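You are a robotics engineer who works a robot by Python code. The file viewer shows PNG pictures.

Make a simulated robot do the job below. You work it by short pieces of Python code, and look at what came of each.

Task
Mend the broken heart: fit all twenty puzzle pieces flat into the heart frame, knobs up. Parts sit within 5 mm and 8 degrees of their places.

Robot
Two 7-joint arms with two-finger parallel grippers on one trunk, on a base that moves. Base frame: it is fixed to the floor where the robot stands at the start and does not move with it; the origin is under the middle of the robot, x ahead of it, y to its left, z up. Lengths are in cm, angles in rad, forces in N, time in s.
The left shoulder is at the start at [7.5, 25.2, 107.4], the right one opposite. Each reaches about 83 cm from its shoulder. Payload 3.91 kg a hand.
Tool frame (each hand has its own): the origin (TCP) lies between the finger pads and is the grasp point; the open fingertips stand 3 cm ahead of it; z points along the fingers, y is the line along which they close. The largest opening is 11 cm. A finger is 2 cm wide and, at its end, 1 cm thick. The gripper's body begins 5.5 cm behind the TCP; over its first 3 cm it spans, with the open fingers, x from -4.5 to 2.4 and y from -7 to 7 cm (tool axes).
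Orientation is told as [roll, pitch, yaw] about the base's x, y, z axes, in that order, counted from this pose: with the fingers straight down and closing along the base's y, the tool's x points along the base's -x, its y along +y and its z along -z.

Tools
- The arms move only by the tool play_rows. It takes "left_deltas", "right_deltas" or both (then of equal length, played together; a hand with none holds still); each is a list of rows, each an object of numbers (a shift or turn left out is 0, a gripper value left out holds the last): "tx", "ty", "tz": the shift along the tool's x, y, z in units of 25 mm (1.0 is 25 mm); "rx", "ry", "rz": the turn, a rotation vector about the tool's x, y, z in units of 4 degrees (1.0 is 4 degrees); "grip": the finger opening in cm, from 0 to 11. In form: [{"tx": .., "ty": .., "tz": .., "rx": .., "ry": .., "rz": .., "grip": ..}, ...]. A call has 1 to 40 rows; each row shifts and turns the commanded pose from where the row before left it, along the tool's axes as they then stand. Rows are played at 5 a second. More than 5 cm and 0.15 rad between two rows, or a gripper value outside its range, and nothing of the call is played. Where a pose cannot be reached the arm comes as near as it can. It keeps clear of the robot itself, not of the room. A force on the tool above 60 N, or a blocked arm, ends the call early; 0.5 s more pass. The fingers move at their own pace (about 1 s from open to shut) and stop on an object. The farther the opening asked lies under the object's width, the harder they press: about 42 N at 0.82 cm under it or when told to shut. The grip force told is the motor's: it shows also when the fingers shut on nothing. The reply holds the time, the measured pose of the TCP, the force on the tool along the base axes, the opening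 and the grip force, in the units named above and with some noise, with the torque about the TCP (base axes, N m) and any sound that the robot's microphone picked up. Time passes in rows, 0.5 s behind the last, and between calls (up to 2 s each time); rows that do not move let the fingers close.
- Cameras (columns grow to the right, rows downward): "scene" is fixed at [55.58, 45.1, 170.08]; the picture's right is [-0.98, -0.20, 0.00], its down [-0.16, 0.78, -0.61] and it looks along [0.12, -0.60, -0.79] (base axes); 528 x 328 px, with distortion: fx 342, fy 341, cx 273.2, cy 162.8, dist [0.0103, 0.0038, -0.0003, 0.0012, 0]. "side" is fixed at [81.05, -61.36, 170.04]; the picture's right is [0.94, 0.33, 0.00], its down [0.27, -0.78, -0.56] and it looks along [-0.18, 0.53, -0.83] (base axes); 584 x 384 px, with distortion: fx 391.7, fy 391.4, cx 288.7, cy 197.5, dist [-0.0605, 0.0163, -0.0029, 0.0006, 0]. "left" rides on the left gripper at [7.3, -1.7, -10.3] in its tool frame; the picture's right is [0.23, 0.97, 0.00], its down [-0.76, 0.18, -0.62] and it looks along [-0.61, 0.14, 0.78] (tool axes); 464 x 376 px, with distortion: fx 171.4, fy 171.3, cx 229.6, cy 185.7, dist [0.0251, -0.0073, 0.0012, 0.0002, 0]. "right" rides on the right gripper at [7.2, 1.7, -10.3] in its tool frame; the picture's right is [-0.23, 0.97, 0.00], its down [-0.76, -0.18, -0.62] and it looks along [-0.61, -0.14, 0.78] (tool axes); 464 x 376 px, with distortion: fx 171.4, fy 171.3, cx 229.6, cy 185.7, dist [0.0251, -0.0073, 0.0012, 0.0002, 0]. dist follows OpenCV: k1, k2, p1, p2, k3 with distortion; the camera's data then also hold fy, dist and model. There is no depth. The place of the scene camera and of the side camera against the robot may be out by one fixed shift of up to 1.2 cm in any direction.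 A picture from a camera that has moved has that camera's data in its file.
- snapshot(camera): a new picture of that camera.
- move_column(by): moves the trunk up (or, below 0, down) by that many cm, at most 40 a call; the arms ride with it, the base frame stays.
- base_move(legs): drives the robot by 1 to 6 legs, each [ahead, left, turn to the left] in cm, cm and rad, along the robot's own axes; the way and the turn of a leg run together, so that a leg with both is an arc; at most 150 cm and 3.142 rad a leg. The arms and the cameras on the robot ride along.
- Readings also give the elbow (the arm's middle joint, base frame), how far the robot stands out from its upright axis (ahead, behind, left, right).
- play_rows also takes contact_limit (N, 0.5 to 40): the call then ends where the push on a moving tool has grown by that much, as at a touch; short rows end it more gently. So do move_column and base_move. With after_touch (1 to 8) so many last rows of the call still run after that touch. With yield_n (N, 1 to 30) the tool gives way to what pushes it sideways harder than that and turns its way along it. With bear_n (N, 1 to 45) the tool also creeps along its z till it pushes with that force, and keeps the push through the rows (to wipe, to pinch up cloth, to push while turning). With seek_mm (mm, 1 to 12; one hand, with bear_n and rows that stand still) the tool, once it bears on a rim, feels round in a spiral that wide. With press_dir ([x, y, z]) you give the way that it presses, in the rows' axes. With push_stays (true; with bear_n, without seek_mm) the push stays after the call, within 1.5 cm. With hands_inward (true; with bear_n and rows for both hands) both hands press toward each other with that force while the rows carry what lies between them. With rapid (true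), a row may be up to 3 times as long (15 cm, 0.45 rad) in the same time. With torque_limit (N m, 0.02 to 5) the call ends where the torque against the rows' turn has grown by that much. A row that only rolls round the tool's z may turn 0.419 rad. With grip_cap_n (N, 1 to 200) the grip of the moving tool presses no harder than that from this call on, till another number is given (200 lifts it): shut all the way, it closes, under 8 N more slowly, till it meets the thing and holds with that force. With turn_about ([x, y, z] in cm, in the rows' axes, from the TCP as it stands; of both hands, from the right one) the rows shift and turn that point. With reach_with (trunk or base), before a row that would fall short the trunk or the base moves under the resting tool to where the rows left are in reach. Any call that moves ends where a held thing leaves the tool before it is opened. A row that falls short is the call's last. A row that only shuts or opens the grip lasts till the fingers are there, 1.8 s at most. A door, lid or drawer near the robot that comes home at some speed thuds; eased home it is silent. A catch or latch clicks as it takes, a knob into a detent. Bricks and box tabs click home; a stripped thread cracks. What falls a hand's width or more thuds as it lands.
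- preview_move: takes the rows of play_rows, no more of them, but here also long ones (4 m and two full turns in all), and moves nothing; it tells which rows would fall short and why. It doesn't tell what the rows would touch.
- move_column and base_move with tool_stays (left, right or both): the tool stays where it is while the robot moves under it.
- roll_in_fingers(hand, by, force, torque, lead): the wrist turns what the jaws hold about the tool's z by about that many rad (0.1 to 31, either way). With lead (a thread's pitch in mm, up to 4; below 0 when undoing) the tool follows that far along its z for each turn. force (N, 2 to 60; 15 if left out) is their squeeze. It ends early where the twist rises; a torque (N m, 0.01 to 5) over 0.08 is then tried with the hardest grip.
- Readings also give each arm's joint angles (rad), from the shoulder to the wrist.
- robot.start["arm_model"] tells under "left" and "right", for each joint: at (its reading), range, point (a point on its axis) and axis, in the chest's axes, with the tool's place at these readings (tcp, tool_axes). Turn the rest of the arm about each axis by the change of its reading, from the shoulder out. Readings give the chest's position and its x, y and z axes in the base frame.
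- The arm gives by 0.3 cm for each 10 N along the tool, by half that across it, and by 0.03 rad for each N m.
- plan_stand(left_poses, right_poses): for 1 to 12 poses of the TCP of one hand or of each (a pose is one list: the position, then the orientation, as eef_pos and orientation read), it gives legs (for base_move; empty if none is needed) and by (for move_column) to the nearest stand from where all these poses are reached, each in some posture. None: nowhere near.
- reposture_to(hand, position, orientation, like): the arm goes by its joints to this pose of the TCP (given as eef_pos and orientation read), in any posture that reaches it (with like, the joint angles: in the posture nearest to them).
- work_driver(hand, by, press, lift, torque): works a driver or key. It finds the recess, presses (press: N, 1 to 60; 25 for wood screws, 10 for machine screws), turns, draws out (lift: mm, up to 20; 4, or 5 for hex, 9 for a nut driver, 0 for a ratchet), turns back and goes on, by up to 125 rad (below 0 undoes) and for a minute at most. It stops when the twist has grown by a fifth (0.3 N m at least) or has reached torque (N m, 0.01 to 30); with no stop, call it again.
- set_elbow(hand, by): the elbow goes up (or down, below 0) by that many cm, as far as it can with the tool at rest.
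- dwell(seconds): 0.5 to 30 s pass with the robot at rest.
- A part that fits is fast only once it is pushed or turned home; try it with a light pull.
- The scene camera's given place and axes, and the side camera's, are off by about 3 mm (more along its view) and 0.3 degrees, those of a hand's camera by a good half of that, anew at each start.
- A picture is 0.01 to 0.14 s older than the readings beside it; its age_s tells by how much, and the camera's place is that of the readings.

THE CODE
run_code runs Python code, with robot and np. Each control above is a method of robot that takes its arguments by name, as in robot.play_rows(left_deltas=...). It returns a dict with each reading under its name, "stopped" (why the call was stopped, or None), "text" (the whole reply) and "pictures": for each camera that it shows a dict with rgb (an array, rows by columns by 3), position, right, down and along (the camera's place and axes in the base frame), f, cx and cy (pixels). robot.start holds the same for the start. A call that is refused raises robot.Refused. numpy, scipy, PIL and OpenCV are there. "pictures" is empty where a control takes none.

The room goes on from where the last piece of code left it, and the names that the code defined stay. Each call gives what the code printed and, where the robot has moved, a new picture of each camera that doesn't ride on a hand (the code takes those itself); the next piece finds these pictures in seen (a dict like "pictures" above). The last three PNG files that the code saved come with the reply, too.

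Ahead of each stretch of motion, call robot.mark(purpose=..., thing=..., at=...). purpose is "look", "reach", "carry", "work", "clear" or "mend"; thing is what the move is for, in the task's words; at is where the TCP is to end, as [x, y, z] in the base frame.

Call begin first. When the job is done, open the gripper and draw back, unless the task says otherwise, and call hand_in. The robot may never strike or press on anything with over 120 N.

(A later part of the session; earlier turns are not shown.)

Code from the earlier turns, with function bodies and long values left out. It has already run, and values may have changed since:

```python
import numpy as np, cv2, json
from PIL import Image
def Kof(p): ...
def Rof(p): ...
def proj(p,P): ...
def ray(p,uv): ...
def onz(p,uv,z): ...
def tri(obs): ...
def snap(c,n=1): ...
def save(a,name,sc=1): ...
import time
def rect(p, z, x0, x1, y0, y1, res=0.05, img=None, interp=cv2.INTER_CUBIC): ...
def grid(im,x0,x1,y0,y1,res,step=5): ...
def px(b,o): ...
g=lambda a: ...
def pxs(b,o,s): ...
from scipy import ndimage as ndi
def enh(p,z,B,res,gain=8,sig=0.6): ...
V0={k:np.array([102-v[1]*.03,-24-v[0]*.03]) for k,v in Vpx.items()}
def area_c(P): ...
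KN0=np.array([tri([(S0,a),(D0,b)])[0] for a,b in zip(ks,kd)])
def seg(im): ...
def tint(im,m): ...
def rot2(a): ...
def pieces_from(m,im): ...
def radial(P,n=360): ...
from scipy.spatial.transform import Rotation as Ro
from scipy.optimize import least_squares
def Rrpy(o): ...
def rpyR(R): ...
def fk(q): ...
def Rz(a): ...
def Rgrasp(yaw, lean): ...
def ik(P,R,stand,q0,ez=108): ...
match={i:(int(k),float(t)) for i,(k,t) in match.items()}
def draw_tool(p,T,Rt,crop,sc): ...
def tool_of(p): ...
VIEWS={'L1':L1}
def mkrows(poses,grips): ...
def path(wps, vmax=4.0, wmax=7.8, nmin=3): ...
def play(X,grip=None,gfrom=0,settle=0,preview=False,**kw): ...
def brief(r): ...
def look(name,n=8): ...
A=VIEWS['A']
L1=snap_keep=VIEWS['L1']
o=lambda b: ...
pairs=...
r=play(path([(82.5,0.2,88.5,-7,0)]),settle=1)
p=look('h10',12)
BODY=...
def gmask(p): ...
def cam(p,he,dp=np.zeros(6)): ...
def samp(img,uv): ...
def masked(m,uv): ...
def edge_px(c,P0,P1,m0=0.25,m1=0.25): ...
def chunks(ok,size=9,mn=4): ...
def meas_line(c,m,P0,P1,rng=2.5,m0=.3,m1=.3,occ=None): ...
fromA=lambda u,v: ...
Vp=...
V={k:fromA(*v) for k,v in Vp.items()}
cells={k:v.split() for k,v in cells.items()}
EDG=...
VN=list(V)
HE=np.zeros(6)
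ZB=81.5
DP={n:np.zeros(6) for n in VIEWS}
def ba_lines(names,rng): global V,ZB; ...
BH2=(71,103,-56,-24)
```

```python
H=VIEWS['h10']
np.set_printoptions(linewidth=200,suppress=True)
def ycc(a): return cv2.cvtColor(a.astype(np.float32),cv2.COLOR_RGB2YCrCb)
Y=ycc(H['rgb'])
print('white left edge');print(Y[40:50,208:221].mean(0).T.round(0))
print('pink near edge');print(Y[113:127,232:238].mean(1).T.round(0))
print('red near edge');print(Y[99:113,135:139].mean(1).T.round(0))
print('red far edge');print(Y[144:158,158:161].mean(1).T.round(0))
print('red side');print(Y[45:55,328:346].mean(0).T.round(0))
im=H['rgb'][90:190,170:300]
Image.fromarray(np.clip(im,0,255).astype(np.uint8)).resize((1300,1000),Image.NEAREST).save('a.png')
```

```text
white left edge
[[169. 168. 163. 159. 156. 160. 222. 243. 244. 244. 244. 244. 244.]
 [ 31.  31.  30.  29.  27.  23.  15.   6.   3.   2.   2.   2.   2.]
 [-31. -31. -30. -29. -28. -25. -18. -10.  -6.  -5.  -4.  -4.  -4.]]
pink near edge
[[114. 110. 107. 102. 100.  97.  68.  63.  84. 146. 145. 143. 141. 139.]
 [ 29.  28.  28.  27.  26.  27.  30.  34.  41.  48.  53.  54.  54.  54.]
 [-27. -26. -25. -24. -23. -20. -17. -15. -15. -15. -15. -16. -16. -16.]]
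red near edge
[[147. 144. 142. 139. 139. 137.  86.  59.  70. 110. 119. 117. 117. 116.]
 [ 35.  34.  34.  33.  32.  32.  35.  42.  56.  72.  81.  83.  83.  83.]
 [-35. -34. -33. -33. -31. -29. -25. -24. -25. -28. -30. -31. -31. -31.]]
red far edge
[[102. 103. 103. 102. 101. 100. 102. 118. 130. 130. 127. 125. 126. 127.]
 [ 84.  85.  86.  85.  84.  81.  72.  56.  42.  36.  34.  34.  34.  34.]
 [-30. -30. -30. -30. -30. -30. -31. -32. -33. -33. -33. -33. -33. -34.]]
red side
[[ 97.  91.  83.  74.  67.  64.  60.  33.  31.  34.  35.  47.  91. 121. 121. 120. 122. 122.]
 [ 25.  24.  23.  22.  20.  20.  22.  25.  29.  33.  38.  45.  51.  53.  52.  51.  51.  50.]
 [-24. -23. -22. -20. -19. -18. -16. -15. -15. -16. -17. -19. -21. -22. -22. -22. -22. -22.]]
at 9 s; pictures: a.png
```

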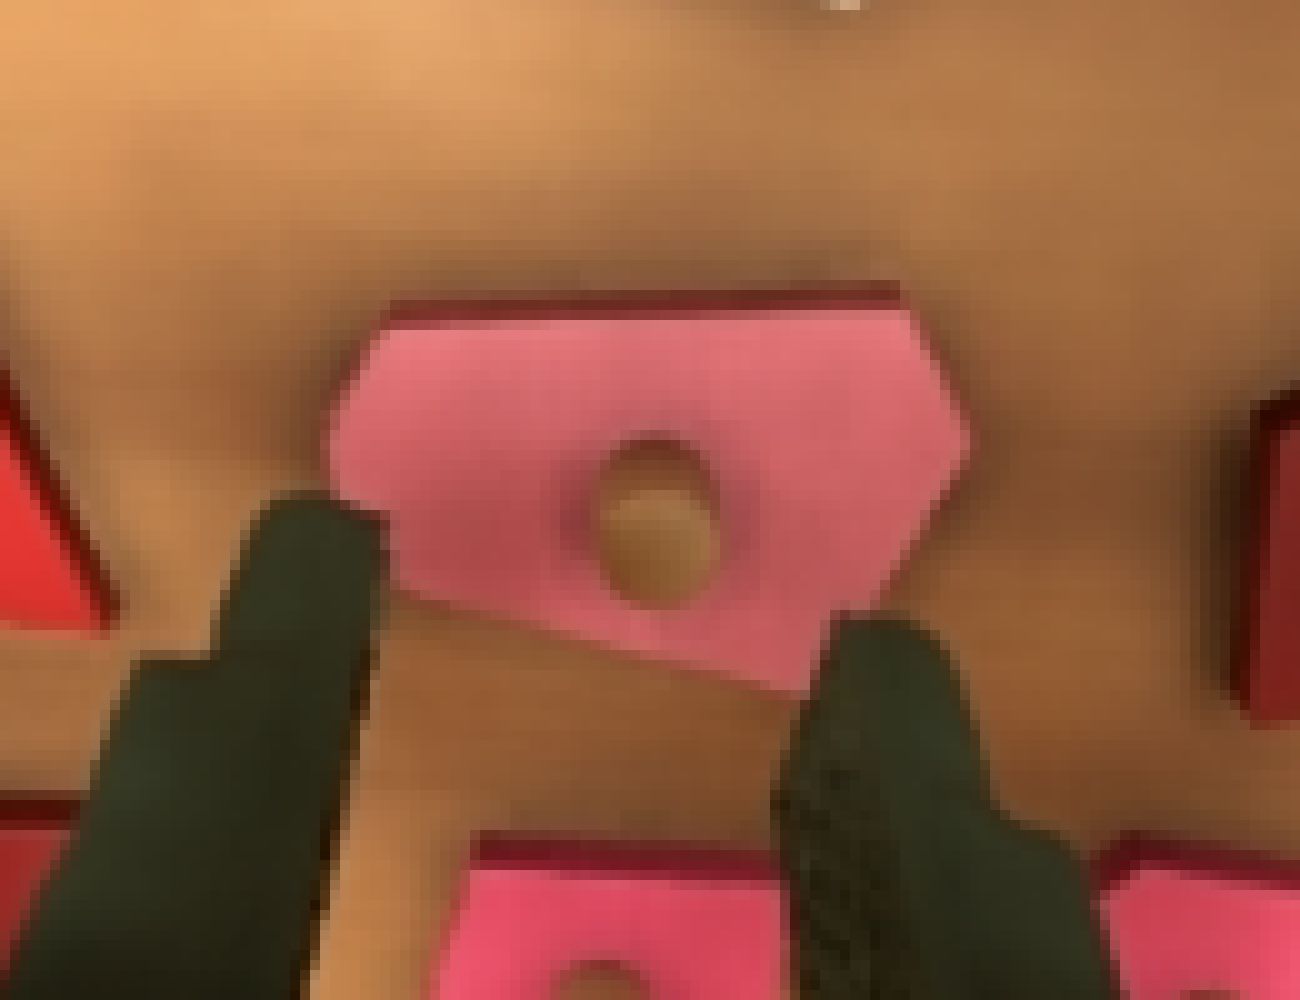

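```python
from scipy.special import ndtr
def getY(c):
    return ycc(c['rgb'])
def meas_step(c,Yc,m,P0,P1,th,rng=2.0,m0=.2,m1=.2,occ=None,free=False,size=10,out_w=3.0):
    # solid lies to the left of P0->P1 seen from above; top edge at P0[2]; side face th deep
    e=edge_px(c,P0,P1,m0,m1)
    if e is None: return []
    t,P,uv,nr=e;dd=P1-P0;no=np.array([dd[1],-dd[0],0]);no/=np.linalg.norm(no)
    if ((proj(c,P+.01*no)-uv)*nr).sum()<0: nr=-nr
    de=np.maximum(((proj(c,P-[0,0,th])-uv)*nr).sum(1),0)
    s=np.arange(-rng-3,rng+out_w+de.max()+.01,.33);Q=uv[:,None]+s[None,:,None]*nr[:,None]
    core=(s>=-2.5)&(s<=de.max()+2.0)
    ok=~masked(m,Q[:,core]).any(1)
    if occ is not None: ok&=~masked(occ,Q[:,core]).any(1)
    pr=samp(Yc,Q);out=[]
    for idx in chunks(ok,size):
        y=pr[idx].mean(0);k=idx[len(idx)//2];d0=de[k]
        def cost(s1,dl,det=False):
            w=np.exp(-.5*(np.maximum(0,np.maximum(s1-1.5-s,s-s1-dl-1.2))/1.2)**2) if det is not None else np.ones_like(s)
            if wfix is not None: w=wfix
            tot=0;amp=0
            for ch,sg,wt in (([0],.55,1.),([1,2],1.1,.5)):
                B=[np.ones_like(s),ndtr((s-s1)/sg),np.maximum(s-s1-dl,0),np.minimum(s-s1,0)];reg=[1e-6,1e-4,.3,2.]
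                if dl>.25: B.append(ndtr((s-s1-dl)/sg));reg.append(1e-4 if dl>1.2 and ch==[0] else 3e-3)
                B=np.array(B).T*w[:,None];yy=y[:,ch]*w[:,None]
                co=np.linalg.solve(B.T@B+np.diag(reg),B.T@yy);tot+=wt*(((B@co-yy)**2).sum()+(np.array(reg)[:,None]*co**2).sum())
            return tot
        wfix=np.exp(-.5*(np.maximum(0,np.maximum(-rng-.7-s,s-rng-d0-.5))/1.)**2)
        ss=np.arange(-rng,rng+.01,.25);cs=np.array([cost(a,d0) for a in ss]);j=cs.argmin()
        if j==0 or j==len(ss)-1: continue
        s1=ss[j];wfix=np.exp(-.5*(np.maximum(0,np.maximum(s1-1.3-s,s-s1-d0-1.0))/1.)**2)
        if free and d0>2.5:
            g1=s1+np.arange(-.6,.61,.15);g2=s1+d0+np.arange(-1.2,1.21,.15);CC=np.array([[cost(a,b-a) for b in g2] for a in g1]);j1,j2=np.unravel_index(CC.argmin(),CC.shape)
            if 0<j1<len(g1)-1 and 0<j2<len(g2)-1:
                pa=lambda f,j:.5*(f[j-1]-f[j+1])/(f[j-1]-2*f[j]+f[j+1])
                w=min(1,len(idx)/8)**.5
                out.append((t[k],uv[k]+(g1[j1]+.15*pa(CC[:,j2],j1))*nr[k],nr[k],w,0));out.append((t[k],uv[k]+(g2[j2]+.15*pa(CC[j1],j2))*nr[k],nr[k],w*.7,1))
            continue
        f=np.array([cost(s1+a,d0) for a in (-.5,-.25,0,.25,.5)]);j=f.argmin()
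        if j in(0,4): continue
        cur=(f[j-1]-2*f[j]+f[j+1]);s1+=.25*(j-2)+.25*.5*(f[j-1]-f[j+1])/cur
        sig=np.sqrt((f[j]+15)/(cur/.125)/5)   # rough px error
        if sig>.6: continue
        w=min(1,len(idx)/8)**.5*min(1,.15/np.hypot(.12,sig))*(.6 if .25<d0<1.3 else 1)
        out.append((t[k],uv[k]+s1*nr[k],nr[k],w,0))
    return out
# rim: dense inner outline
half=[(525,917),(497,907),(400,815),(280,703),(150,578),(110,520),(80,440),(72,370),(85,300),(125,245),(175,190),(225,157),(290,133),(360,130),(440,152),(510,195)]
half=np.array([fromA(*u) for u in half]);ax=half[-1]-half[0];ax/=np.linalg.norm(ax);ay=np.array([-ax[1],ax[0]]);O=half[0].copy()
mir=lambda Q:Q-2*((Q-O)@ay)[:,None]*ay
full=np.r_[half,mir(half)[-2:0:-1]]   # tip -> left side -> notch -> right side : solid (rim) on the left? 
print('signed area',np.sum(full[:,0]*np.roll(full[:,1],-1)-full[:,1]*np.roll(full[:,0],-1))/2,np.degrees(np.arctan2(ax[1],ax[0])))
HR=.6;pts=[];dz=[]
for n in ('A','B','L1','h10'):
    DP.setdefault(n,np.zeros(6));c=cam(VIEWS[n],HE,DP[n]);Yc=getY(c)
    for a,b in zip(full,np.roll(full,-1,0)):
        for t,uv,nr,w,k in meas_step(c,Yc,gmask(VIEWS[n]),np.r_[a,ZB+HR],np.r_[b,ZB+HR],HR,2.,0,0,size=4,out_w=2):
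            if n!='h10': pts.append(np.r_[onz(c,uv,ZB+HR)[0][:2],w,['A','B','L1'].index(n)])
pts=np.array(pts);loc=np.c_[(pts[:,:2]-O)@ax,(pts[:,:2]-O)@ay]
im=np.full((1300,800,3),255,np.uint8);tp=lambda q:(int(20+abs(q[1])*52),int(1270-q[0]*52))
for q,p_ in zip(loc,pts): cv2.circle(im,tp(q),3 if p_[3]<2 else 2,[(255,0,0),(0,150,0),(0,0,255)][int(p_[3])],-1 if q[1]>0 else 1)
hl=np.c_[(half-O)@ax,(half-O)@ay];cv2.polylines(im,[np.array([tp(q) for q in hl])],False,(150,150,150),1)
save(im,'a.png');print(hl.round(2))
```

```text
signed area -428.0364000000011 1.1901843113836448
[[ 0.    0.  ]
 [ 0.32  0.83]
 [ 3.14  3.69]
 [ 6.57  7.22]
 [10.4  11.04]
 [12.17 12.2 ]
 [14.58 13.05]
 [16.69 13.25]
 [18.78 12.81]
 [20.4  11.58]
 [22.02 10.04]
 [22.98  8.52]
 [23.66  6.56]
 [23.71  4.46]
 [23.    2.07]
 [21.66 -0.  ]]
at 9 s; pictures: a.png
```

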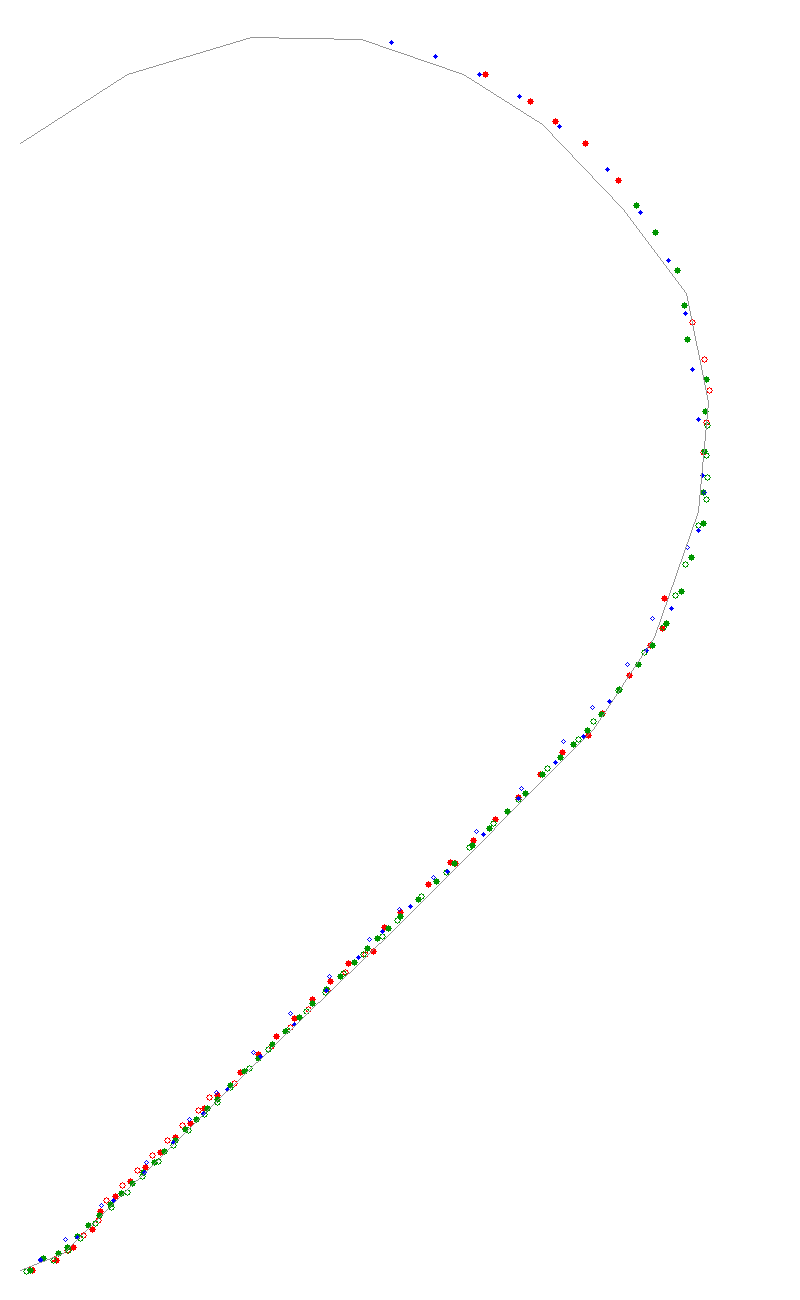

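```python
th_=np.radians([135,117,99,81,63,45,27,9,-9,-27])
hl=np.r_[[[0,0],[.33,.85]],np.c_[16.2+7.75*np.cos(th_),5.5+7.75*np.sin(th_)],[[21.7,0]]]
G=dict(he=np.zeros(6),zb=ZB,hr=.6,zt=80.6,th=.6,d=.08,d2=.1,fr=np.r_[O,np.arctan2(ax[1],ax[0])],hl=hl,V=np.array([V[k] for k in VN]))
KH,KR=1.5,.65
def rimpoly(G):
    h=G['hl'].copy();h[0]=0;h[-1,1]=0
    return np.r_[h,(h*[1,-1])[-2:0:-1]]@rot2(G['fr'][2]).T+G['fr'][:2]   # clockwise
EI=np.array([[VN.index(a),VN.index(b)] for a,b in EDG]);NE=len(EI)
def lines(G):
    r=rimpoly(G);A_=np.r_[G['V'][EI[:,0]],r];B_=np.r_[G['V'][EI[:,1]],np.roll(r,-1,0)]
    d=B_-A_;n=np.c_[-d[:,1],d[:,0]]/np.linalg.norm(d,axis=1,keepdims=True)
    return n,(n*A_).sum(1),A_,B_
def clip(P,ids,n,c,id_):  # keep n.x<=c
    Q=[];J=[]
    for i in range(len(P)):
        a,b=P[i],P[(i+1)%len(P)];fa,fb=n@a-c,n@b-c
        if fa<=0:
            Q.append(a);J.append(ids[i])
            if fb>0: Q.append(a+(b-a)*fa/(fa-fb));J.append(id_)
        elif fb<=0: Q.append(a+(b-a)*fa/(fa-fb));J.append(ids[i])
    return Q,J
CC={}
def shape(k,G,inset=True):
    # outline of cell k's piece in its place (CCW), with (line id, outward sign) for each edge
    n,c,A_,B_=lines(G);cv=cells[k];m=np.mean([G['V'][VN.index(v)] for v in cv],0)
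    P=[m+q for q in np.array([[-9,-9],[9,-9],[9,9],[-9,9]])];ids=[None]*4
    ls=[EDG.index(tuple(sorted((cv[i],cv[(i+1)%len(cv)]),reverse=True))) for i in range(len(cv)) if not(cv[i][0]=='b' and cv[(i+1)%len(cv)][0]=='b')]
    if cv[0][0]=='b':
        side=np.sign((m-G['fr'][:2])@rot2(G['fr'][2])[:,1]);nh=len(G['hl'])-1
        ls+=[NE+j for j in range(2*nh) if (k==15 and j in(0,1,2*nh-1,2*nh-2)) or (k!=15 and (j<nh)==(side>0))]
    for l in ls:
        sg=1. if n[l]@m<c[l] else -1.
        P,ids=clip(P,ids,sg*n[l],sg*c[l]-((G['d'] if l<NE else G['d2']) if inset else 0),(l,sg))
    return np.array(P),ids
for k in cells: CC[k]=area_c(shape(k,G)[0])[1]     # fixed reference point of each piece
KO={k:np.zeros(2) for k in cells}
# object: dict(k=cell, pose=[x,y,turn], z='t'|'b'|number);  world = pose_xy + rot(turn)(place - CC[k])
def ztop(ob,G): return (G['zt'] if ob['z']=='t' else G['zb'] if ob['z']=='b' else ob['z'])+G['th']
def outline(ob,G):
    P,ids=shape(ob['k'],G);return (P-CC[ob['k']])@rot2(ob['pose'][2]).T+ob['pose'][:2],ids
def knob(ob): return ob['pose'][:2]+rot2(ob['pose'][2])@KO[ob['k']]
cs_=np.c_[np.cos(np.linspace(0,2*np.pi,24,endpoint=False)),np.sin(np.linspace(0,2*np.pi,24,endpoint=False))]
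def fillhull(m,c,P3):
    if ((P3-c['position'])@c['along']).min()<2: return
    uv=proj(c,P3)
    if np.abs(uv-[230,186]).max()>420: return
    cv2.fillConvexPoly(m,cv2.convexHull(np.round(uv*16).astype(np.int32)),1,shift=4)
def prism(P,z0,z1): return np.r_[np.c_[P,np.full(len(P),z0)],np.c_[P,np.full(len(P),z1)]]
OB={}
for i,(k,t) in match.items():
    OB['t%d'%i]=dict(k=k,pose=np.r_[KN0[i][:2]+[.4,.3],-np.radians(t)],z='t')
def overlay(n,obs,sc=3,board=True,crop=(0,260,0,464),pts=None):
    c=cam(VIEWS[n],G['he'],DP[n]);im=cv2.resize(np.clip(c['rgb'][crop[0]:crop[1],crop[2]:crop[3]],0,255).astype(np.uint8),None,fx=sc,fy=sc,interpolation=cv2.INTER_CUBIC)
    def pl(P3,col,closed=True):
        P3=np.concatenate([np.linspace(a,b,5,endpoint=False) for a,b in zip(P3,np.roll(P3,-1,0))])
        if ((P3-c['position'])@c['along']).min()<2: return
        uv=proj(c,P3)
        if np.abs(uv-[230,186]).max()>420: return
        cv2.polylines(im,[np.round((((uv-[crop[2],crop[0]])+.5)*sc-.5)*16).astype(np.int32)],closed,col,1,cv2.LINE_AA,4)
    for o_ in obs:
        ob=OB[o_] if isinstance(o_,str) else o_;P,_=outline(ob,G);z=ztop(ob,G);pl(np.c_[P,np.full(len(P),z)],(0,255,255));pl(np.c_[knob(ob)+KR*cs_,np.full(24,z+KH)],(0,0,255))
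    if board:
        r=rimpoly(G);pl(np.c_[r,np.full(len(r),G['zb']+G['hr'])],(0,255,0))
        if board==2:
            for a,b in EI: pl(np.c_[G['V'][[a,b]],[G['zb']]*2],(0,0,255))
    if pts is not None:
        for u in pts: cv2.circle(im,tuple(np.round((((u-[crop[2],crop[0]])+.5)*sc-.5)*16).astype(int).tolist()),24,(255,255,0),-1,cv2.LINE_AA,4)
    return im
TB=['t%d'%i for i in range(20)]
save(overlay('h10',TB),'a.png');save(overlay('B',TB),'b.png');save(overlay('L1',TB),'c.png')
```

```text
at 9 s; pictures: a.png, b.png, c.png
```

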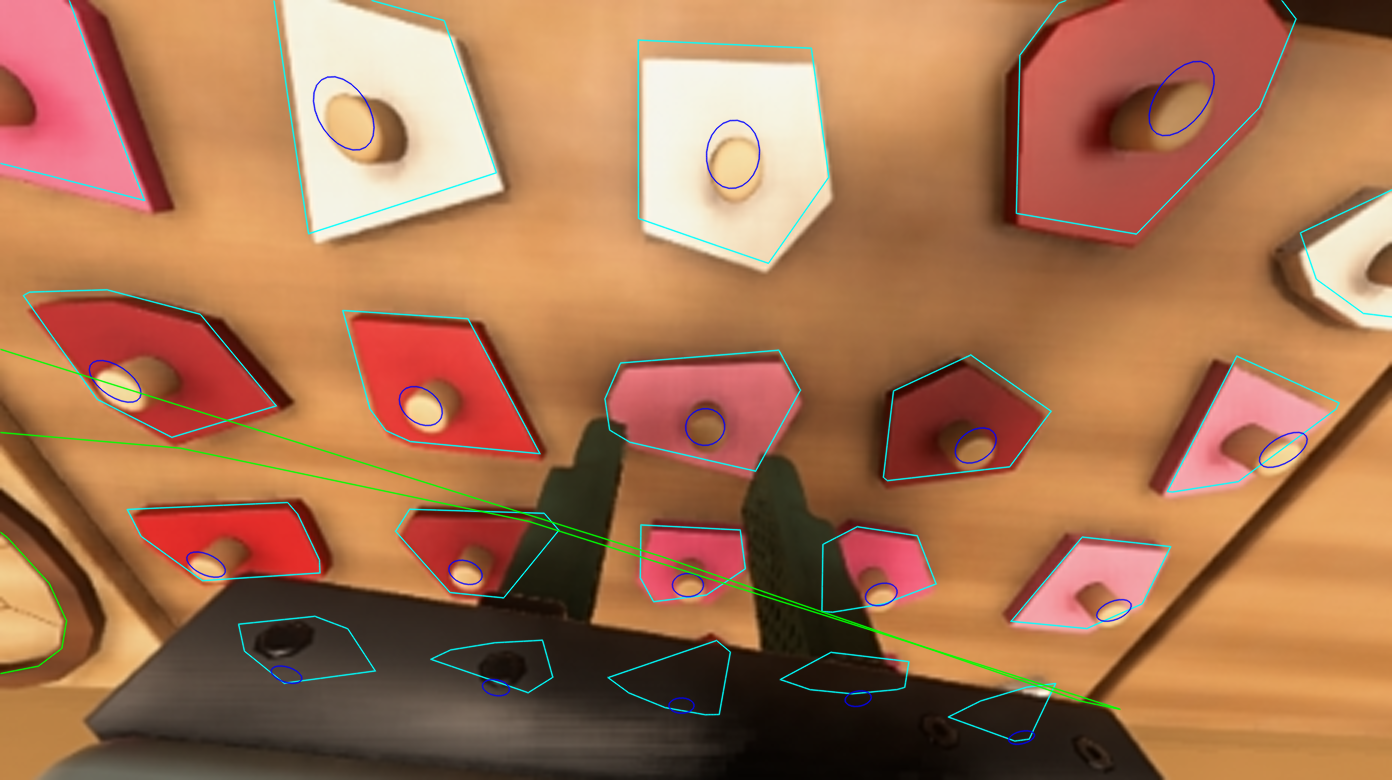

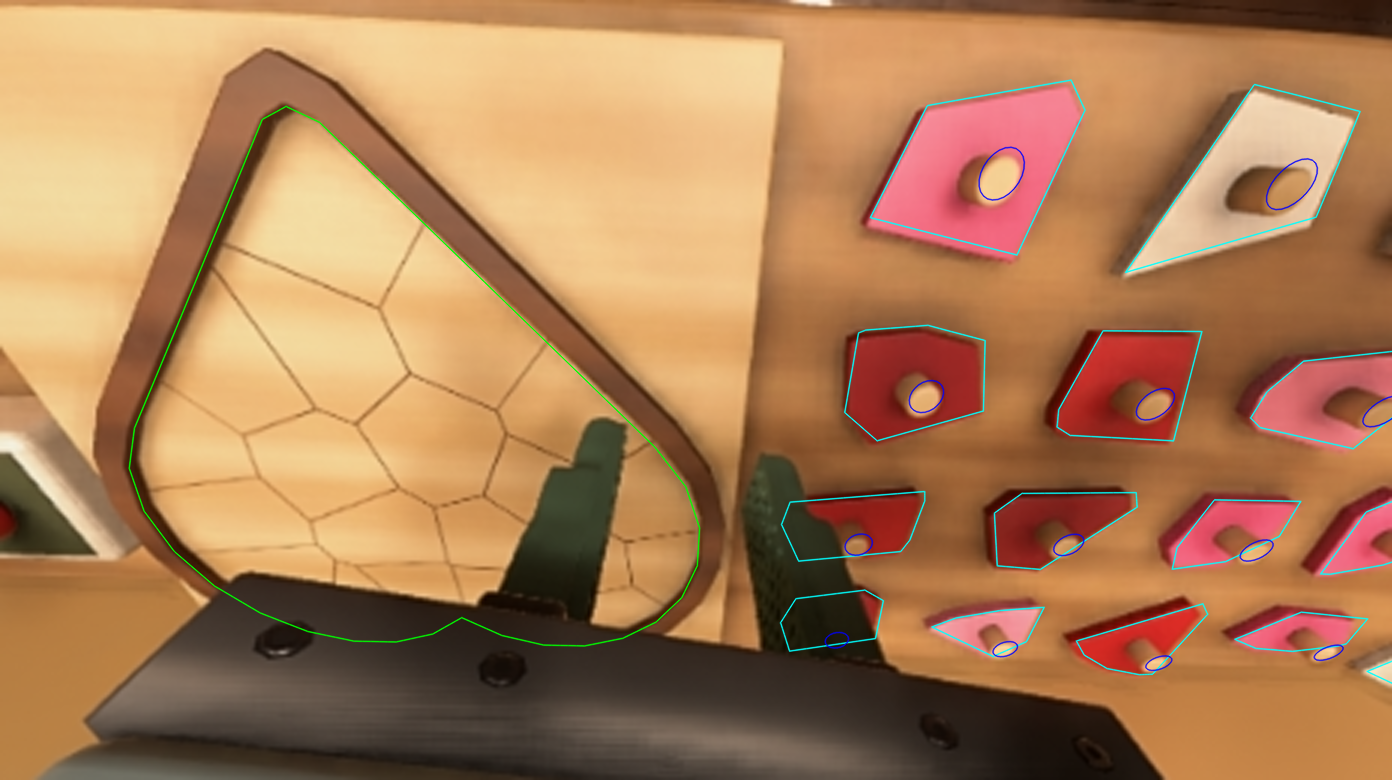

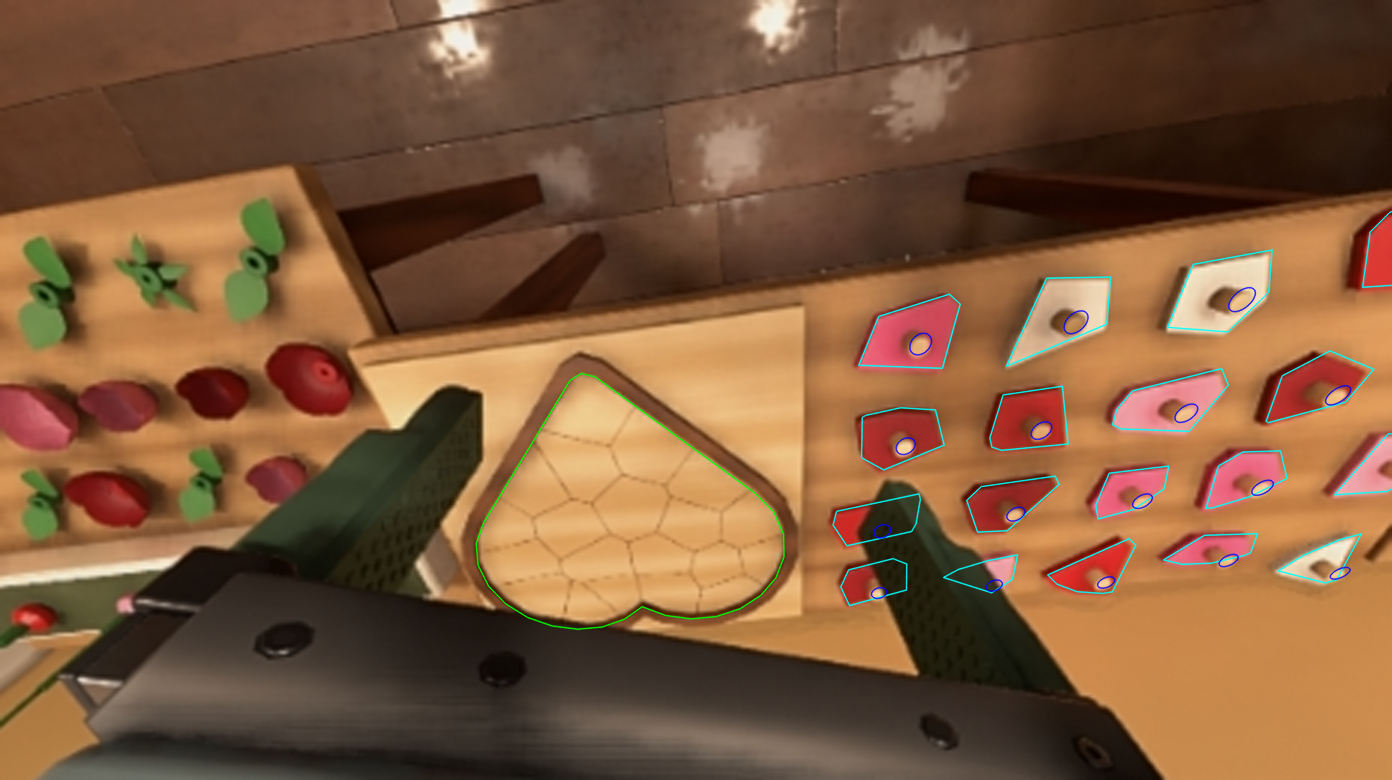

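```python
def proj(p,P):
    P=np.asarray(P,float); sh=P.shape[:-1]
    Q=(P.reshape(-1,3)-p['position'])@Rof(p).T
    x=Q[:,0]/Q[:,2]; y=Q[:,1]/Q[:,2]
    k1,k2,p1,p2,k3=p['dist']; r2=np.minimum(x*x+y*y,4.0)
    f=1+k1*r2+k2*r2**2+k3*r2**3
    xd=x*f+2*p1*x*y+p2*(r2+2*x*x); yd=y*f+p1*(r2+2*y*y)+2*p2*x*y
    return np.stack([p['f']*xd+p['cx'],p['fy']*yd+p['cy']],-1).reshape(sh+(2,))
def camray(p,uv):
    n=cv2.undistortPointsIter(np.asarray(uv,float).reshape(-1,1,2),Kof(p),np.asarray(p['dist'],float),None,None,(3,50,1e-9)).reshape(-1,2)
    return np.c_[n,np.ones(len(n))]
SCENE={n:list(TB) for n in VIEWS}   # which objects each view holds
MEAS={}
def measure(n,rng=2.,only=None,free=False,board=True,maxd=45):
    p=VIEWS[n];c=cam(p,G['he'],DP[n]);m=gmask(p);Yc=getY(c);names=SCENE[n];out=[]
    ol={o_:outline(OB[o_],G) for o_ in names};sil={};kn=np.zeros(m.shape,np.uint8);allp=np.zeros(m.shape,np.uint8)
    for o_ in names:
        z=ztop(OB[o_],G);s_=np.zeros(m.shape,np.uint8);fillhull(s_,c,prism(ol[o_][0],z-G['th'],z));sil[o_]=s_;allp|=s_
        fillhull(kn,c,prism(knob(OB[o_])+(KR+.03)*cs_,z,z+KH))
    rimsil=np.zeros(m.shape,np.uint8);r=rimpoly(G);nl,cl,A_,B_=lines(G)
    for j in range(len(r)):
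        a,b=A_[NE+j],B_[NE+j];fillhull(rimsil,c,prism(np.array([a,b,b+1.1*nl[NE+j],a+1.1*nl[NE+j]]),G['zb'],G['zb']+G['hr']))
    def add(o_,l,sg,lev,uv,nr,w,z):
        X=onz(c,[uv,uv+nr],z);nn=nl[l] if o_ is None else rot2(OB[o_]['pose'][2])@nl[l]
        cpp=abs((X[1]-X[0])[:2]@nn)
        out.append(dict(o=o_,l=l,sg=sg,lev=lev,uv=uv,ray=camray(p,uv)[0],w=w/np.hypot(.13*cpp,.004),cpp=cpp))
    if board:
        occ=allp|kn|rimsil
        for l,(a,b) in enumerate(EI):
            for t,uv,nr,w in meas_line(c,m,np.r_[G['V'][a],G['zb']],np.r_[G['V'][b],G['zb']],rng,.3,.6 if VN[b][0]=='b' else .3,occ): add(None,l,0,1,uv,nr,w,G['zb'])
        for j in range(len(r)):
            z=G['zb']+G['hr']
            for t,uv,nr,w,lev in meas_step(c,Yc,m,np.r_[A_[NE+j],z],np.r_[B_[NE+j],z],G['hr'],rng,.15,.15,allp|kn,free,12,2): add(None,NE+j,0,lev,uv,nr,w*.5,z-lev*G['hr'])
    for o_ in names:
        if only is not None and o_ not in only: continue
        P,ids=ol[o_];z=ztop(OB[o_],G)
        if np.linalg.norm(np.r_[P.mean(0),z]-c['position'])>maxd: continue
        occ=kn.copy()
        if not isinstance(OB[o_]['z'],str) : 
            occ[:]=0;fillhull(occ,c,prism(knob(OB[o_])+(KR+.03)*cs_,z,z+KH))
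        else:
            for q in names:
                if q!=o_: occ|=sil[q]
            if OB[o_]['z']=='b': occ|=rimsil
        for a,b,(l,sg) in zip(P,np.roll(P,-1,0),ids):
            for t,uv,nr,w,lev in meas_step(c,Yc,m,np.r_[a,z],np.r_[b,z],G['th'],rng,.15,.15,occ,free,12): add(o_,l,sg,lev,uv,nr,w,z-lev*G['th'])
    MEAS[n]=out;return out
GS=dict(he=np.array([.004]*3+[.2]*3),zb=1,hr=.3,zt=1,th=.3,d=.2,d2=.2,fr=np.array([1,1,.1]),hl=.3,V=.5)
def solve(views,gfree=(),ofree=(),vfree=True,vs=np.array([.002]*3+[.06]*3),zfree=(),verbose=True):
    D={}
    for n in views:
        M=MEAS[n]
        if not M: continue
        on=[None]+sorted({q['o'] for q in M if q['o']});p=VIEWS[n];U,_,Vt=np.linalg.svd(Rof(p).T)
        D[n]=dict(on=on,oi=np.array([on.index(q['o']) for q in M]),Rc=U@Vt,pos=p['position'],**{k:np.array([q[k] for q in M]) for k in('l','sg','lev','ray','w','cpp')})
    seen_={o_ for d in D.values() for o_ in d['on']};ofree=[o_ for o_ in ofree if o_ in seen_]
    x0=[np.ravel(G[k]) for k in gfree]+[OB[o_]['pose'] for o_ in ofree]+[np.array([OB[o_]['z']]) for o_ in zfree]+([DP[n] for n in D] if vfree else [])
    sz=np.cumsum([0]+[len(a) for a in x0]);x0=np.concatenate(x0).astype(float)
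    def unpack(x):
        parts=[x[a:b] for a,b in zip(sz[:-1],sz[1:])];g_=dict(G);i=0;po={};zz={};dp=dict(DP)
        for k in gfree: g_[k]=parts[i].reshape(np.shape(G[k])) if np.ndim(G[k]) else parts[i][0];i+=1
        for o_ in ofree: po[o_]=parts[i];i+=1
        for o_ in zfree: zz[o_]=parts[i][0];i+=1
        if vfree:
            for n in D: dp[n]=parts[i];i+=1
        return g_,po,zz,dp
    def resid(x,raw=False):
        g_,po,zz,dp=unpack(x);nl,cl,_,_=lines(g_);out=[];rawo={};Rhe=Ro.from_rotvec(g_['he'][:3]).as_matrix()
        for n,d in D.items():
            pos=d['pos']+d['Rc']@g_['he'][3:]+dp[n][3:];R=Ro.from_rotvec(dp[n][:3]).as_matrix()@d['Rc']@Rhe
            T=np.array([[0,0,0,0,0,g_['zb']+g_['hr'],g_['hr']]]+[np.r_[po.get(o_,OB[o_]['pose']),CC[OB[o_]['k']],zz[o_]+g_['th'] if o_ in zz else ztop(OB[o_],g_),g_['th']] for o_ in d['on'][1:]])[d['oi']]
            z=T[:,5]-d['lev']*T[:,6];rr=d['ray']@R.T;X=pos[:2]+rr[:,:2]*((z-pos[2])/rr[:,2])[:,None]-T[:,:2]
            co,si=np.cos(T[:,2]),np.sin(T[:,2]);X=np.c_[co*X[:,0]+si*X[:,1],-si*X[:,0]+co*X[:,1]]+T[:,3:5]
            e=(X*nl[d['l']]).sum(1)-cl[d['l']]+d['sg']*np.where(d['l']<NE,g_['d'],g_['d2'])
            rawo[n]=e;e=e*d['w'];out.append(e/(1+(e/2)**2)**.35)
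            if vfree: out.append(dp[n]/vs)
        if raw: return rawo
        for k in gfree: out.append(np.ravel((g_[k]-(0 if k=='he' else G[k]))/GS[k]))
        for o_ in ofree: out.append((po[o_]-OB[o_]['pose'])/[.3,.3,.08])
        for o_ in zfree: out.append([(zz[o_]-OB[o_]['z'])/.3])
        return np.concatenate(out)
    s=least_squares(resid,x0,x_scale='jac',max_nfev=25,diff_step=None);raw=resid(s.x,True);g_,po,zz,dp=unpack(s.x)
    cov=np.linalg.pinv(s.jac.T@s.jac);sd=unpack(np.sqrt(np.diag(cov)))
    G.update(g_);DP.update(dp)
    for o_ in po: OB[o_]['pose']=po[o_].copy();OB[o_]['sd']=sd[1][o_]
    for o_ in zz: OB[o_]['z']=float(zz[o_]);OB[o_]['zsd']=sd[2][o_]
    for n in D:
        for q,e in zip(MEAS[n],raw[n]): q['e']=e
    if verbose:
        print({n:(len(raw[n]),round(float(np.median(np.abs(raw[n]/D[n]['cpp']))),2)) for n in D},{k:(np.round(G[k],3).tolist(),np.round(sd[0][k],3).tolist()) for k in gfree if k not in('V','hl')})
    return s
t=time.time();VS=['L1','A','B','h10']
G['zt']=80.5
for n in VS: measure(n,4. if n!='L1' else 2.5)
print(time.time()-t)
solve(VS,('zt','fr'),TB);print(time.time()-t)
for n in VS: measure(n,2.5)
solve(VS,('zt','fr','d','d2','zb'),TB);print(time.time()-t)
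```

```text
6.103910446166992
{'L1': (89, 0.08), 'A': (153, 0.08), 'B': (184, 0.07), 'h10': (140, 0.11)} {'zt': (80.479, 0.016), 'fr': ([75.424, -39.745, 0.022], [0.007, 0.016, 0.001])}
9.569572448730469
{'L1': (89, 0.07), 'A': (155, 0.06), 'B': (189, 0.07), 'h10': (163, 0.1)} {'zt': (80.461, 0.035), 'fr': ([75.417, -39.715, 0.019], [0.007, 0.014, 0.001]), 'd': (0.062, 0.003), 'd2': (0.077, 0.006), 'zb': (81.47, 0.034)}
17.202667474746704
at 9 s; pictures: none, as the robot has not moved
```

```python
t=time.time()
for it in range(2):
    for n in VS: measure(n,1.5,free=True)
    solve(VS,('he','zt','fr','d','d2','zb','th','hr','hl','V'),TB);print(time.time()-t)
print(G['hl'].round(2))
for n in VS: print(n,np.degrees(DP[n][:3]).round(2),DP[n][3:].round(2))
for o_ in TB: print(o_,OB[o_]['pose'][:2].round(2),np.degrees(OB[o_]['pose'][2]).round(1),OB[o_].get('sd',np.zeros(3)).round(3))
save(overlay('h10',TB,pts=[q['uv'] for q in MEAS['h10']]),'a.png');save(overlay('B',TB,pts=[q['uv'] for q in MEAS['B']]),'b.png')
```

```text
{'L1': (90, 0.07), 'A': (159, 0.07), 'B': (206, 0.06), 'h10': (191, 0.07)} {'he': ([-0.002, 0.0, 0.001, -0.025, -0.044, -0.034], [0.001, 0.001, 0.001, 0.056, 0.128, 0.155]), 'zt': (80.516, 0.197), 'fr': ([75.377, -39.713, 0.019], [0.064, 0.05, 0.002]), 'd': (0.063, 0.004), 'd2': (0.116, 0.009), 'zb': (81.503, 0.198), 'th': (0.595, 0.008), 'hr': (0.625, 0.019)}
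15.687858581542969
{'L1': (89, 0.07), 'A': (165, 0.07), 'B': (227, 0.08), 'h10': (185, 0.06)} {'he': ([-0.002, -0.0, 0.001, -0.016, -0.037, -0.031], [0.001, 0.001, 0.001, 0.056, 0.128, 0.155]), 'zt': (80.548, 0.197), 'fr': ([75.477, -39.698, 0.019], [0.08, 0.05, 0.002]), 'd': (0.064, 0.004), 'd2': (0.113, 0.009), 'zb': (81.511, 0.198), 'th': (0.568, 0.008), 'hr': (0.661, 0.015)}
33.21784496307373
[[ 0.    0.  ]
 [ 0.22  0.72]
 [10.73 11.19]
 [12.8  12.66]
 [14.98 13.18]
 [17.5  13.18]
 [19.62 12.38]
 [21.71 10.87]
 [22.96  9.07]
 [23.65  6.65]
 [23.77  4.31]
 [23.06  2.06]
 [21.6  -0.  ]]
L1 [ 0.01 -0.08  0.02] [0.02 0.   0.04]
A [-0.04  0.09 -0.03] [ 0.02  0.02 -0.04]
B [ 0.03  0.   -0.02] [-0.02  0.    0.08]
h10 [-0.   -0.05  0.02] [-0.02 -0.03 -0.07]
t0 [ 97.41 -18.11] -9.8 [0.049 0.047 0.032]
t1 [ 90.54 -18.58] 180.0 [0.091 0.091 0.007]
t2 [ 83.05 -17.79] -155.9 [0.086 0.086 0.009]
t3 [ 75.96 -17.9 ] -144.0 [0.082 0.082 0.003]
t4 [97.6  -8.25] -35.5 [0.067 0.069 0.01 ]
t5 [89.97 -8.48] -102.7 [0.073 0.073 0.006]
t6 [82.94 -8.56] 132.5 [0.083 0.082 0.004]
t7 [75.79 -8.67] 152.2 [0.087 0.087 0.002]
t8 [98.23  0.99] 25.8 [0.068 0.069 0.012]
t9 [89.77  0.76] 163.3 [0.089 0.089 0.014]
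t10 [82.76  0.58] -16.5 [0.061 0.059 0.006]
t11 [75.67  0.48] 29.8 [0.052 0.051 0.004]
t12 [96.32 10.07] -22.0 [0. 0. 0.]
t13 [89.47  8.87] -91.5 [0.082 0.081 0.015]
t14 [82.53  9.85] 16.6 [0.064 0.062 0.008]
t15 [73.6  10.74] 138.6 [0.09  0.089 0.006]
t16 [98.73 19.93] -144.0 [0. 0. 0.]
t17 [89.46 19.24] 130.7 [0.095 0.099 0.012]
t18 [81.78 20.12] -20.0 [0.089 0.091 0.007]
t19 [75.76 20.25] -88.5 [0.097 0.101 0.04 ]
at 9 s; pictures: a.png, b.png
```

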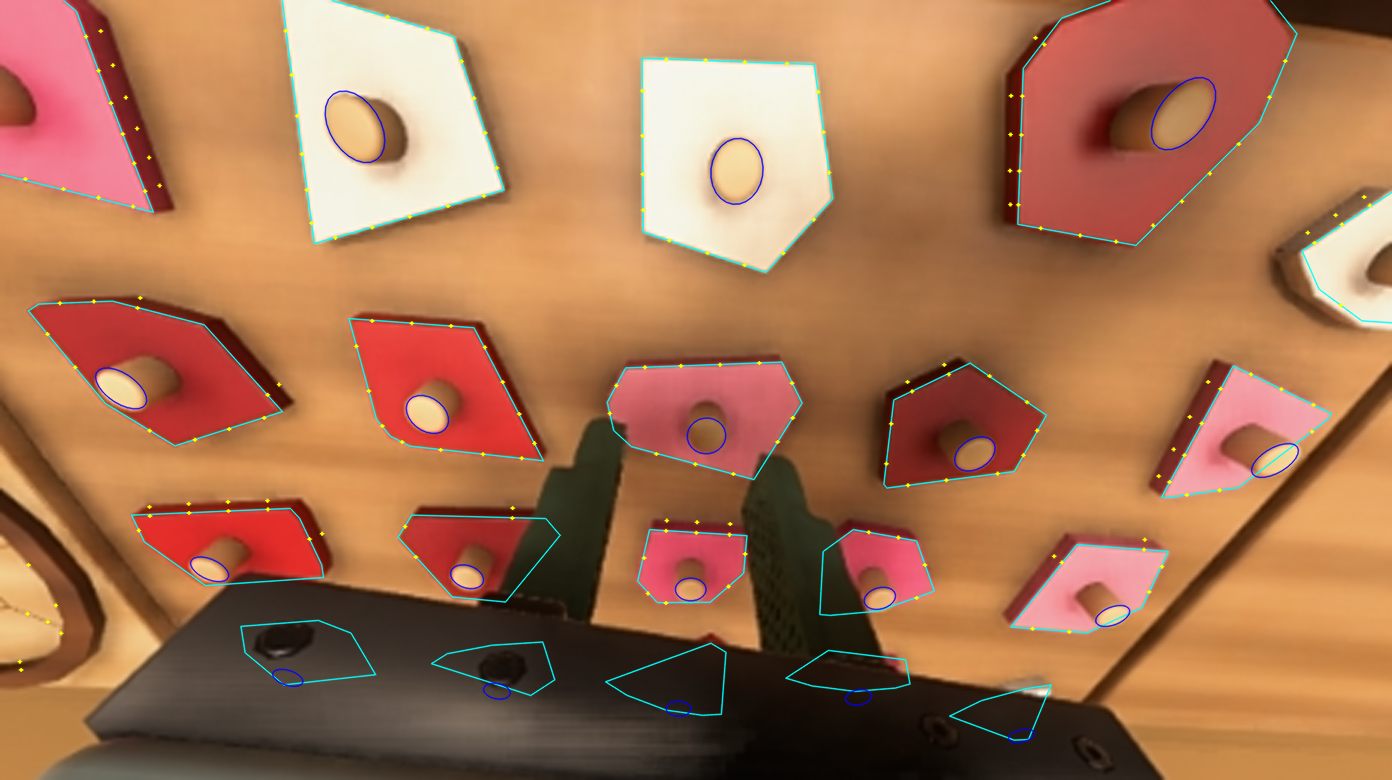

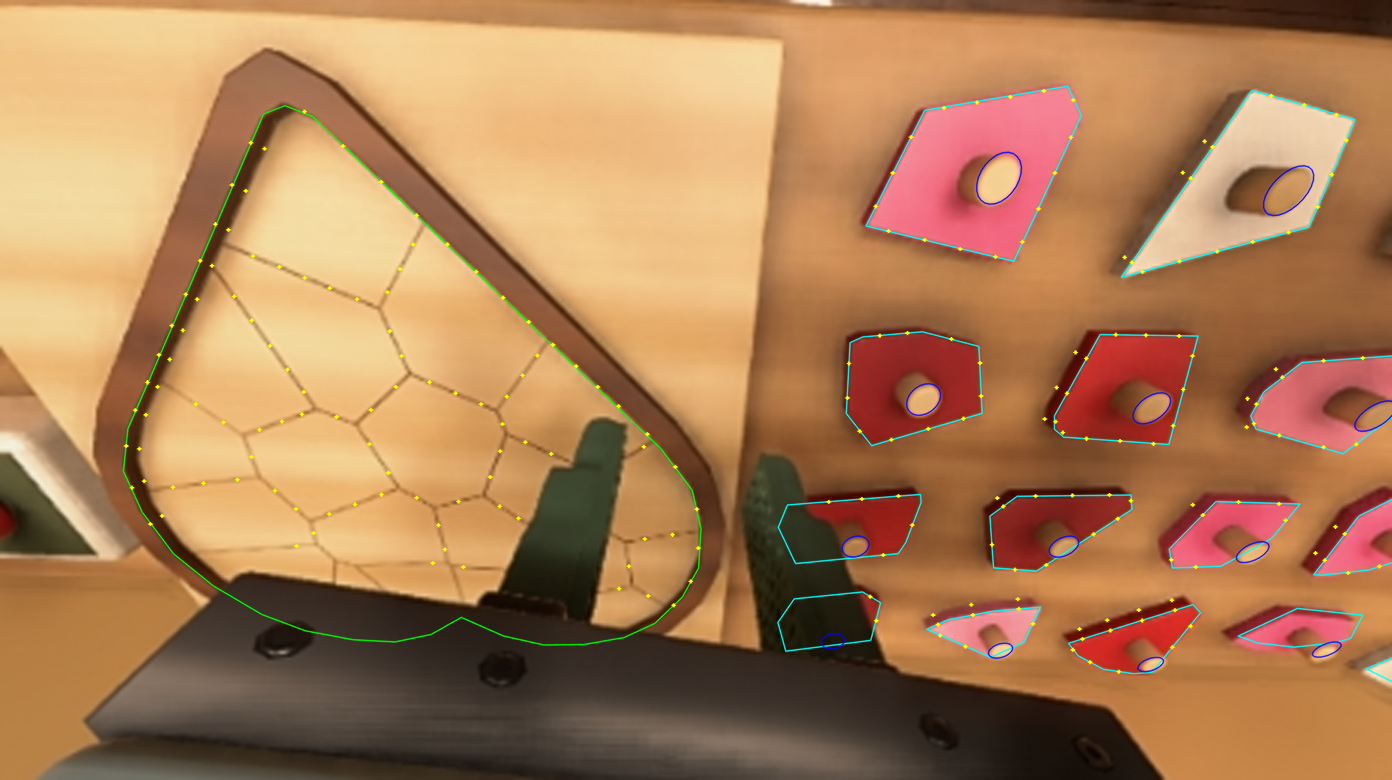

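```python
def side_prof(n,o_,which=None):
    p=VIEWS[n];c=cam(p,G['he'],DP[n]);Yc=getY(c)[...,0];P,ids=outline(OB[o_],G);z=ztop(OB[o_],G)
    for a,b in zip(P,np.roll(P,-1,0)):
        if np.linalg.norm(a-b)<2: continue
        no=np.array([(b-a)[1],-(b-a)[0]]);no/=np.linalg.norm(no);v=c['position']-np.r_[(a+b)/2,z]
        if no@v[:2]/v[2]<.45: continue
        dz=np.arange(-.4,1.41,.05);t=np.linspace(.2,.8,20)
        Q=np.concatenate([np.broadcast_to((a+t[:,None]*(b-a))[:,None],(20,len(dz),2)),np.broadcast_to((z-dz)[None,:,None],(20,len(dz),1))],-1)
        y=samp(Yc,proj(c,Q)).mean(0);d=np.gradient(y)
        j1=np.abs(d[:14]).argmax();j2=16+np.abs(d[16:]).argmax();print(n,o_,'top',dz[j1].round(2),'bottom',dz[j2].round(2),y[::2].round(0))
for n,o_ in [('h10','t3'),('h10','t2'),('h10','t15'),('h10','t18'),('h10','t1'),('h10','t9'),('h10','t17'),('B','t6'),('B','t5'),('A','t3'),('A','t6')]: side_prof(n,o_)
c=cam(VIEWS['B'],G['he'],DP['B']);r=rimpoly(G);a,b=r[-2],r[-1];z=G['zb']+G['hr'];dz=np.arange(-.4,1.41,.1);t=np.linspace(.2,.8,40)
Q=np.concatenate([np.broadcast_to((a+t[:,None]*(b-a))[:,None],(40,len(dz),2)),np.broadcast_to((z-dz)[None,:,None],(40,len(dz),1))],-1)
print(dz.round(1));print(samp(getY(c)[...,0],proj(c,Q)).mean(0).round(0))
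KH=1.4
save(overlay('h10',TB,8,crop=(10,160,90,270)),'a.png');save(overlay('h10',TB,8,crop=(0,170,290,464)),'b.png')
```

```text
h10 t3 top -0.0 bottom 0.85 [169. 169. 170. 160. 112.  70.  62.  61.  58.  55.  51.  50.  68.  97. 107. 111. 115. 120. 126.]
h10 t2 top -0.0 bottom 0.8 [ 95.  96.  98.  90.  63.  41.  34.  33.  33.  31.  32.  46.  77. 103. 112. 116. 120. 124. 128.]
h10 t2 top -0.05 bottom 0.8 [ 98.  99.  97.  87.  73.  61.  55.  52.  51.  51.  55.  68.  88. 108. 120. 126. 127. 128. 130.]
h10 t15 top -0.05 bottom 0.9 [121. 122. 121. 106.  76.  52.  38.  35.  34.  33.  32.  32.  36.  50.  61.  63.  64.  66.  70.]
h10 t18 top -0.0 bottom 0.8 [183. 184. 185. 170. 123.  79.  66.  64.  63.  60.  57.  58.  74.  94. 102. 108. 115. 121. 126.]
h10 t1 top -0.0 bottom 0.7 [101. 102. 100.  93.  80.  68.  62.  59.  59.  64.  75.  96. 119. 133. 138. 139. 140. 141. 143.]
h10 t1 top -0.05 bottom 0.75 [100. 101.  98.  86.  68.  53.  45.  44.  42.  40.  44.  61.  90. 114. 124. 128. 131. 135. 139.]
h10 t9 top -0.05 bottom 0.8 [120. 120. 115. 103.  85.  68.  59.  55.  54.  54.  57.  63.  70.  77.  82.  84.  85.  85.  86.]
h10 t17 top -0.0 bottom 0.95 [190. 190. 184. 171. 150. 128. 112. 104. 101. 101. 101. 103. 106. 111. 116. 119. 123. 125. 128.]
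h10 t17 top 0.05 bottom 0.85 [186. 188. 187. 178. 149. 111.  84.  76.  75.  73.  71.  72.  81.  97. 108. 113. 116. 118. 121.]
B t6 top -0.0 bottom 0.8 [ 90.  90.  88.  78.  61.  45.  36.  34.  33.  32.  36.  47.  64.  79.  87.  90.  93.  96. 100.]
B t5 top -0.05 bottom 0.7 [65. 63. 59. 54. 45. 36. 29. 29. 30. 33. 46. 59. 72. 77. 82. 84. 85. 86. 87.]
A t3 top -0.0 bottom 0.8 [143. 144. 140. 122.  89.  60.  46.  42.  40.  38.  38.  48.  66.  83.  91.  95.  97. 100. 103.]
A t6 top -0.0 bottom 0.8 [90. 90. 90. 85. 65. 44. 36. 34. 33. 31. 30. 36. 55. 73. 81. 83. 86. 90. 93.]
[-0.4 -0.3 -0.2 -0.1 -0.   0.1  0.2  0.3  0.4  0.5  0.6  0.7  0.8  0.9  1.   1.1  1.2  1.3  1.4]
[107. 107. 102.  88.  70.  57.  51.  50.  49.  52.  61.  78.  99. 120. 137. 148. 153. 156. 160.]
at 9 s; pictures: a.png, b.png
```

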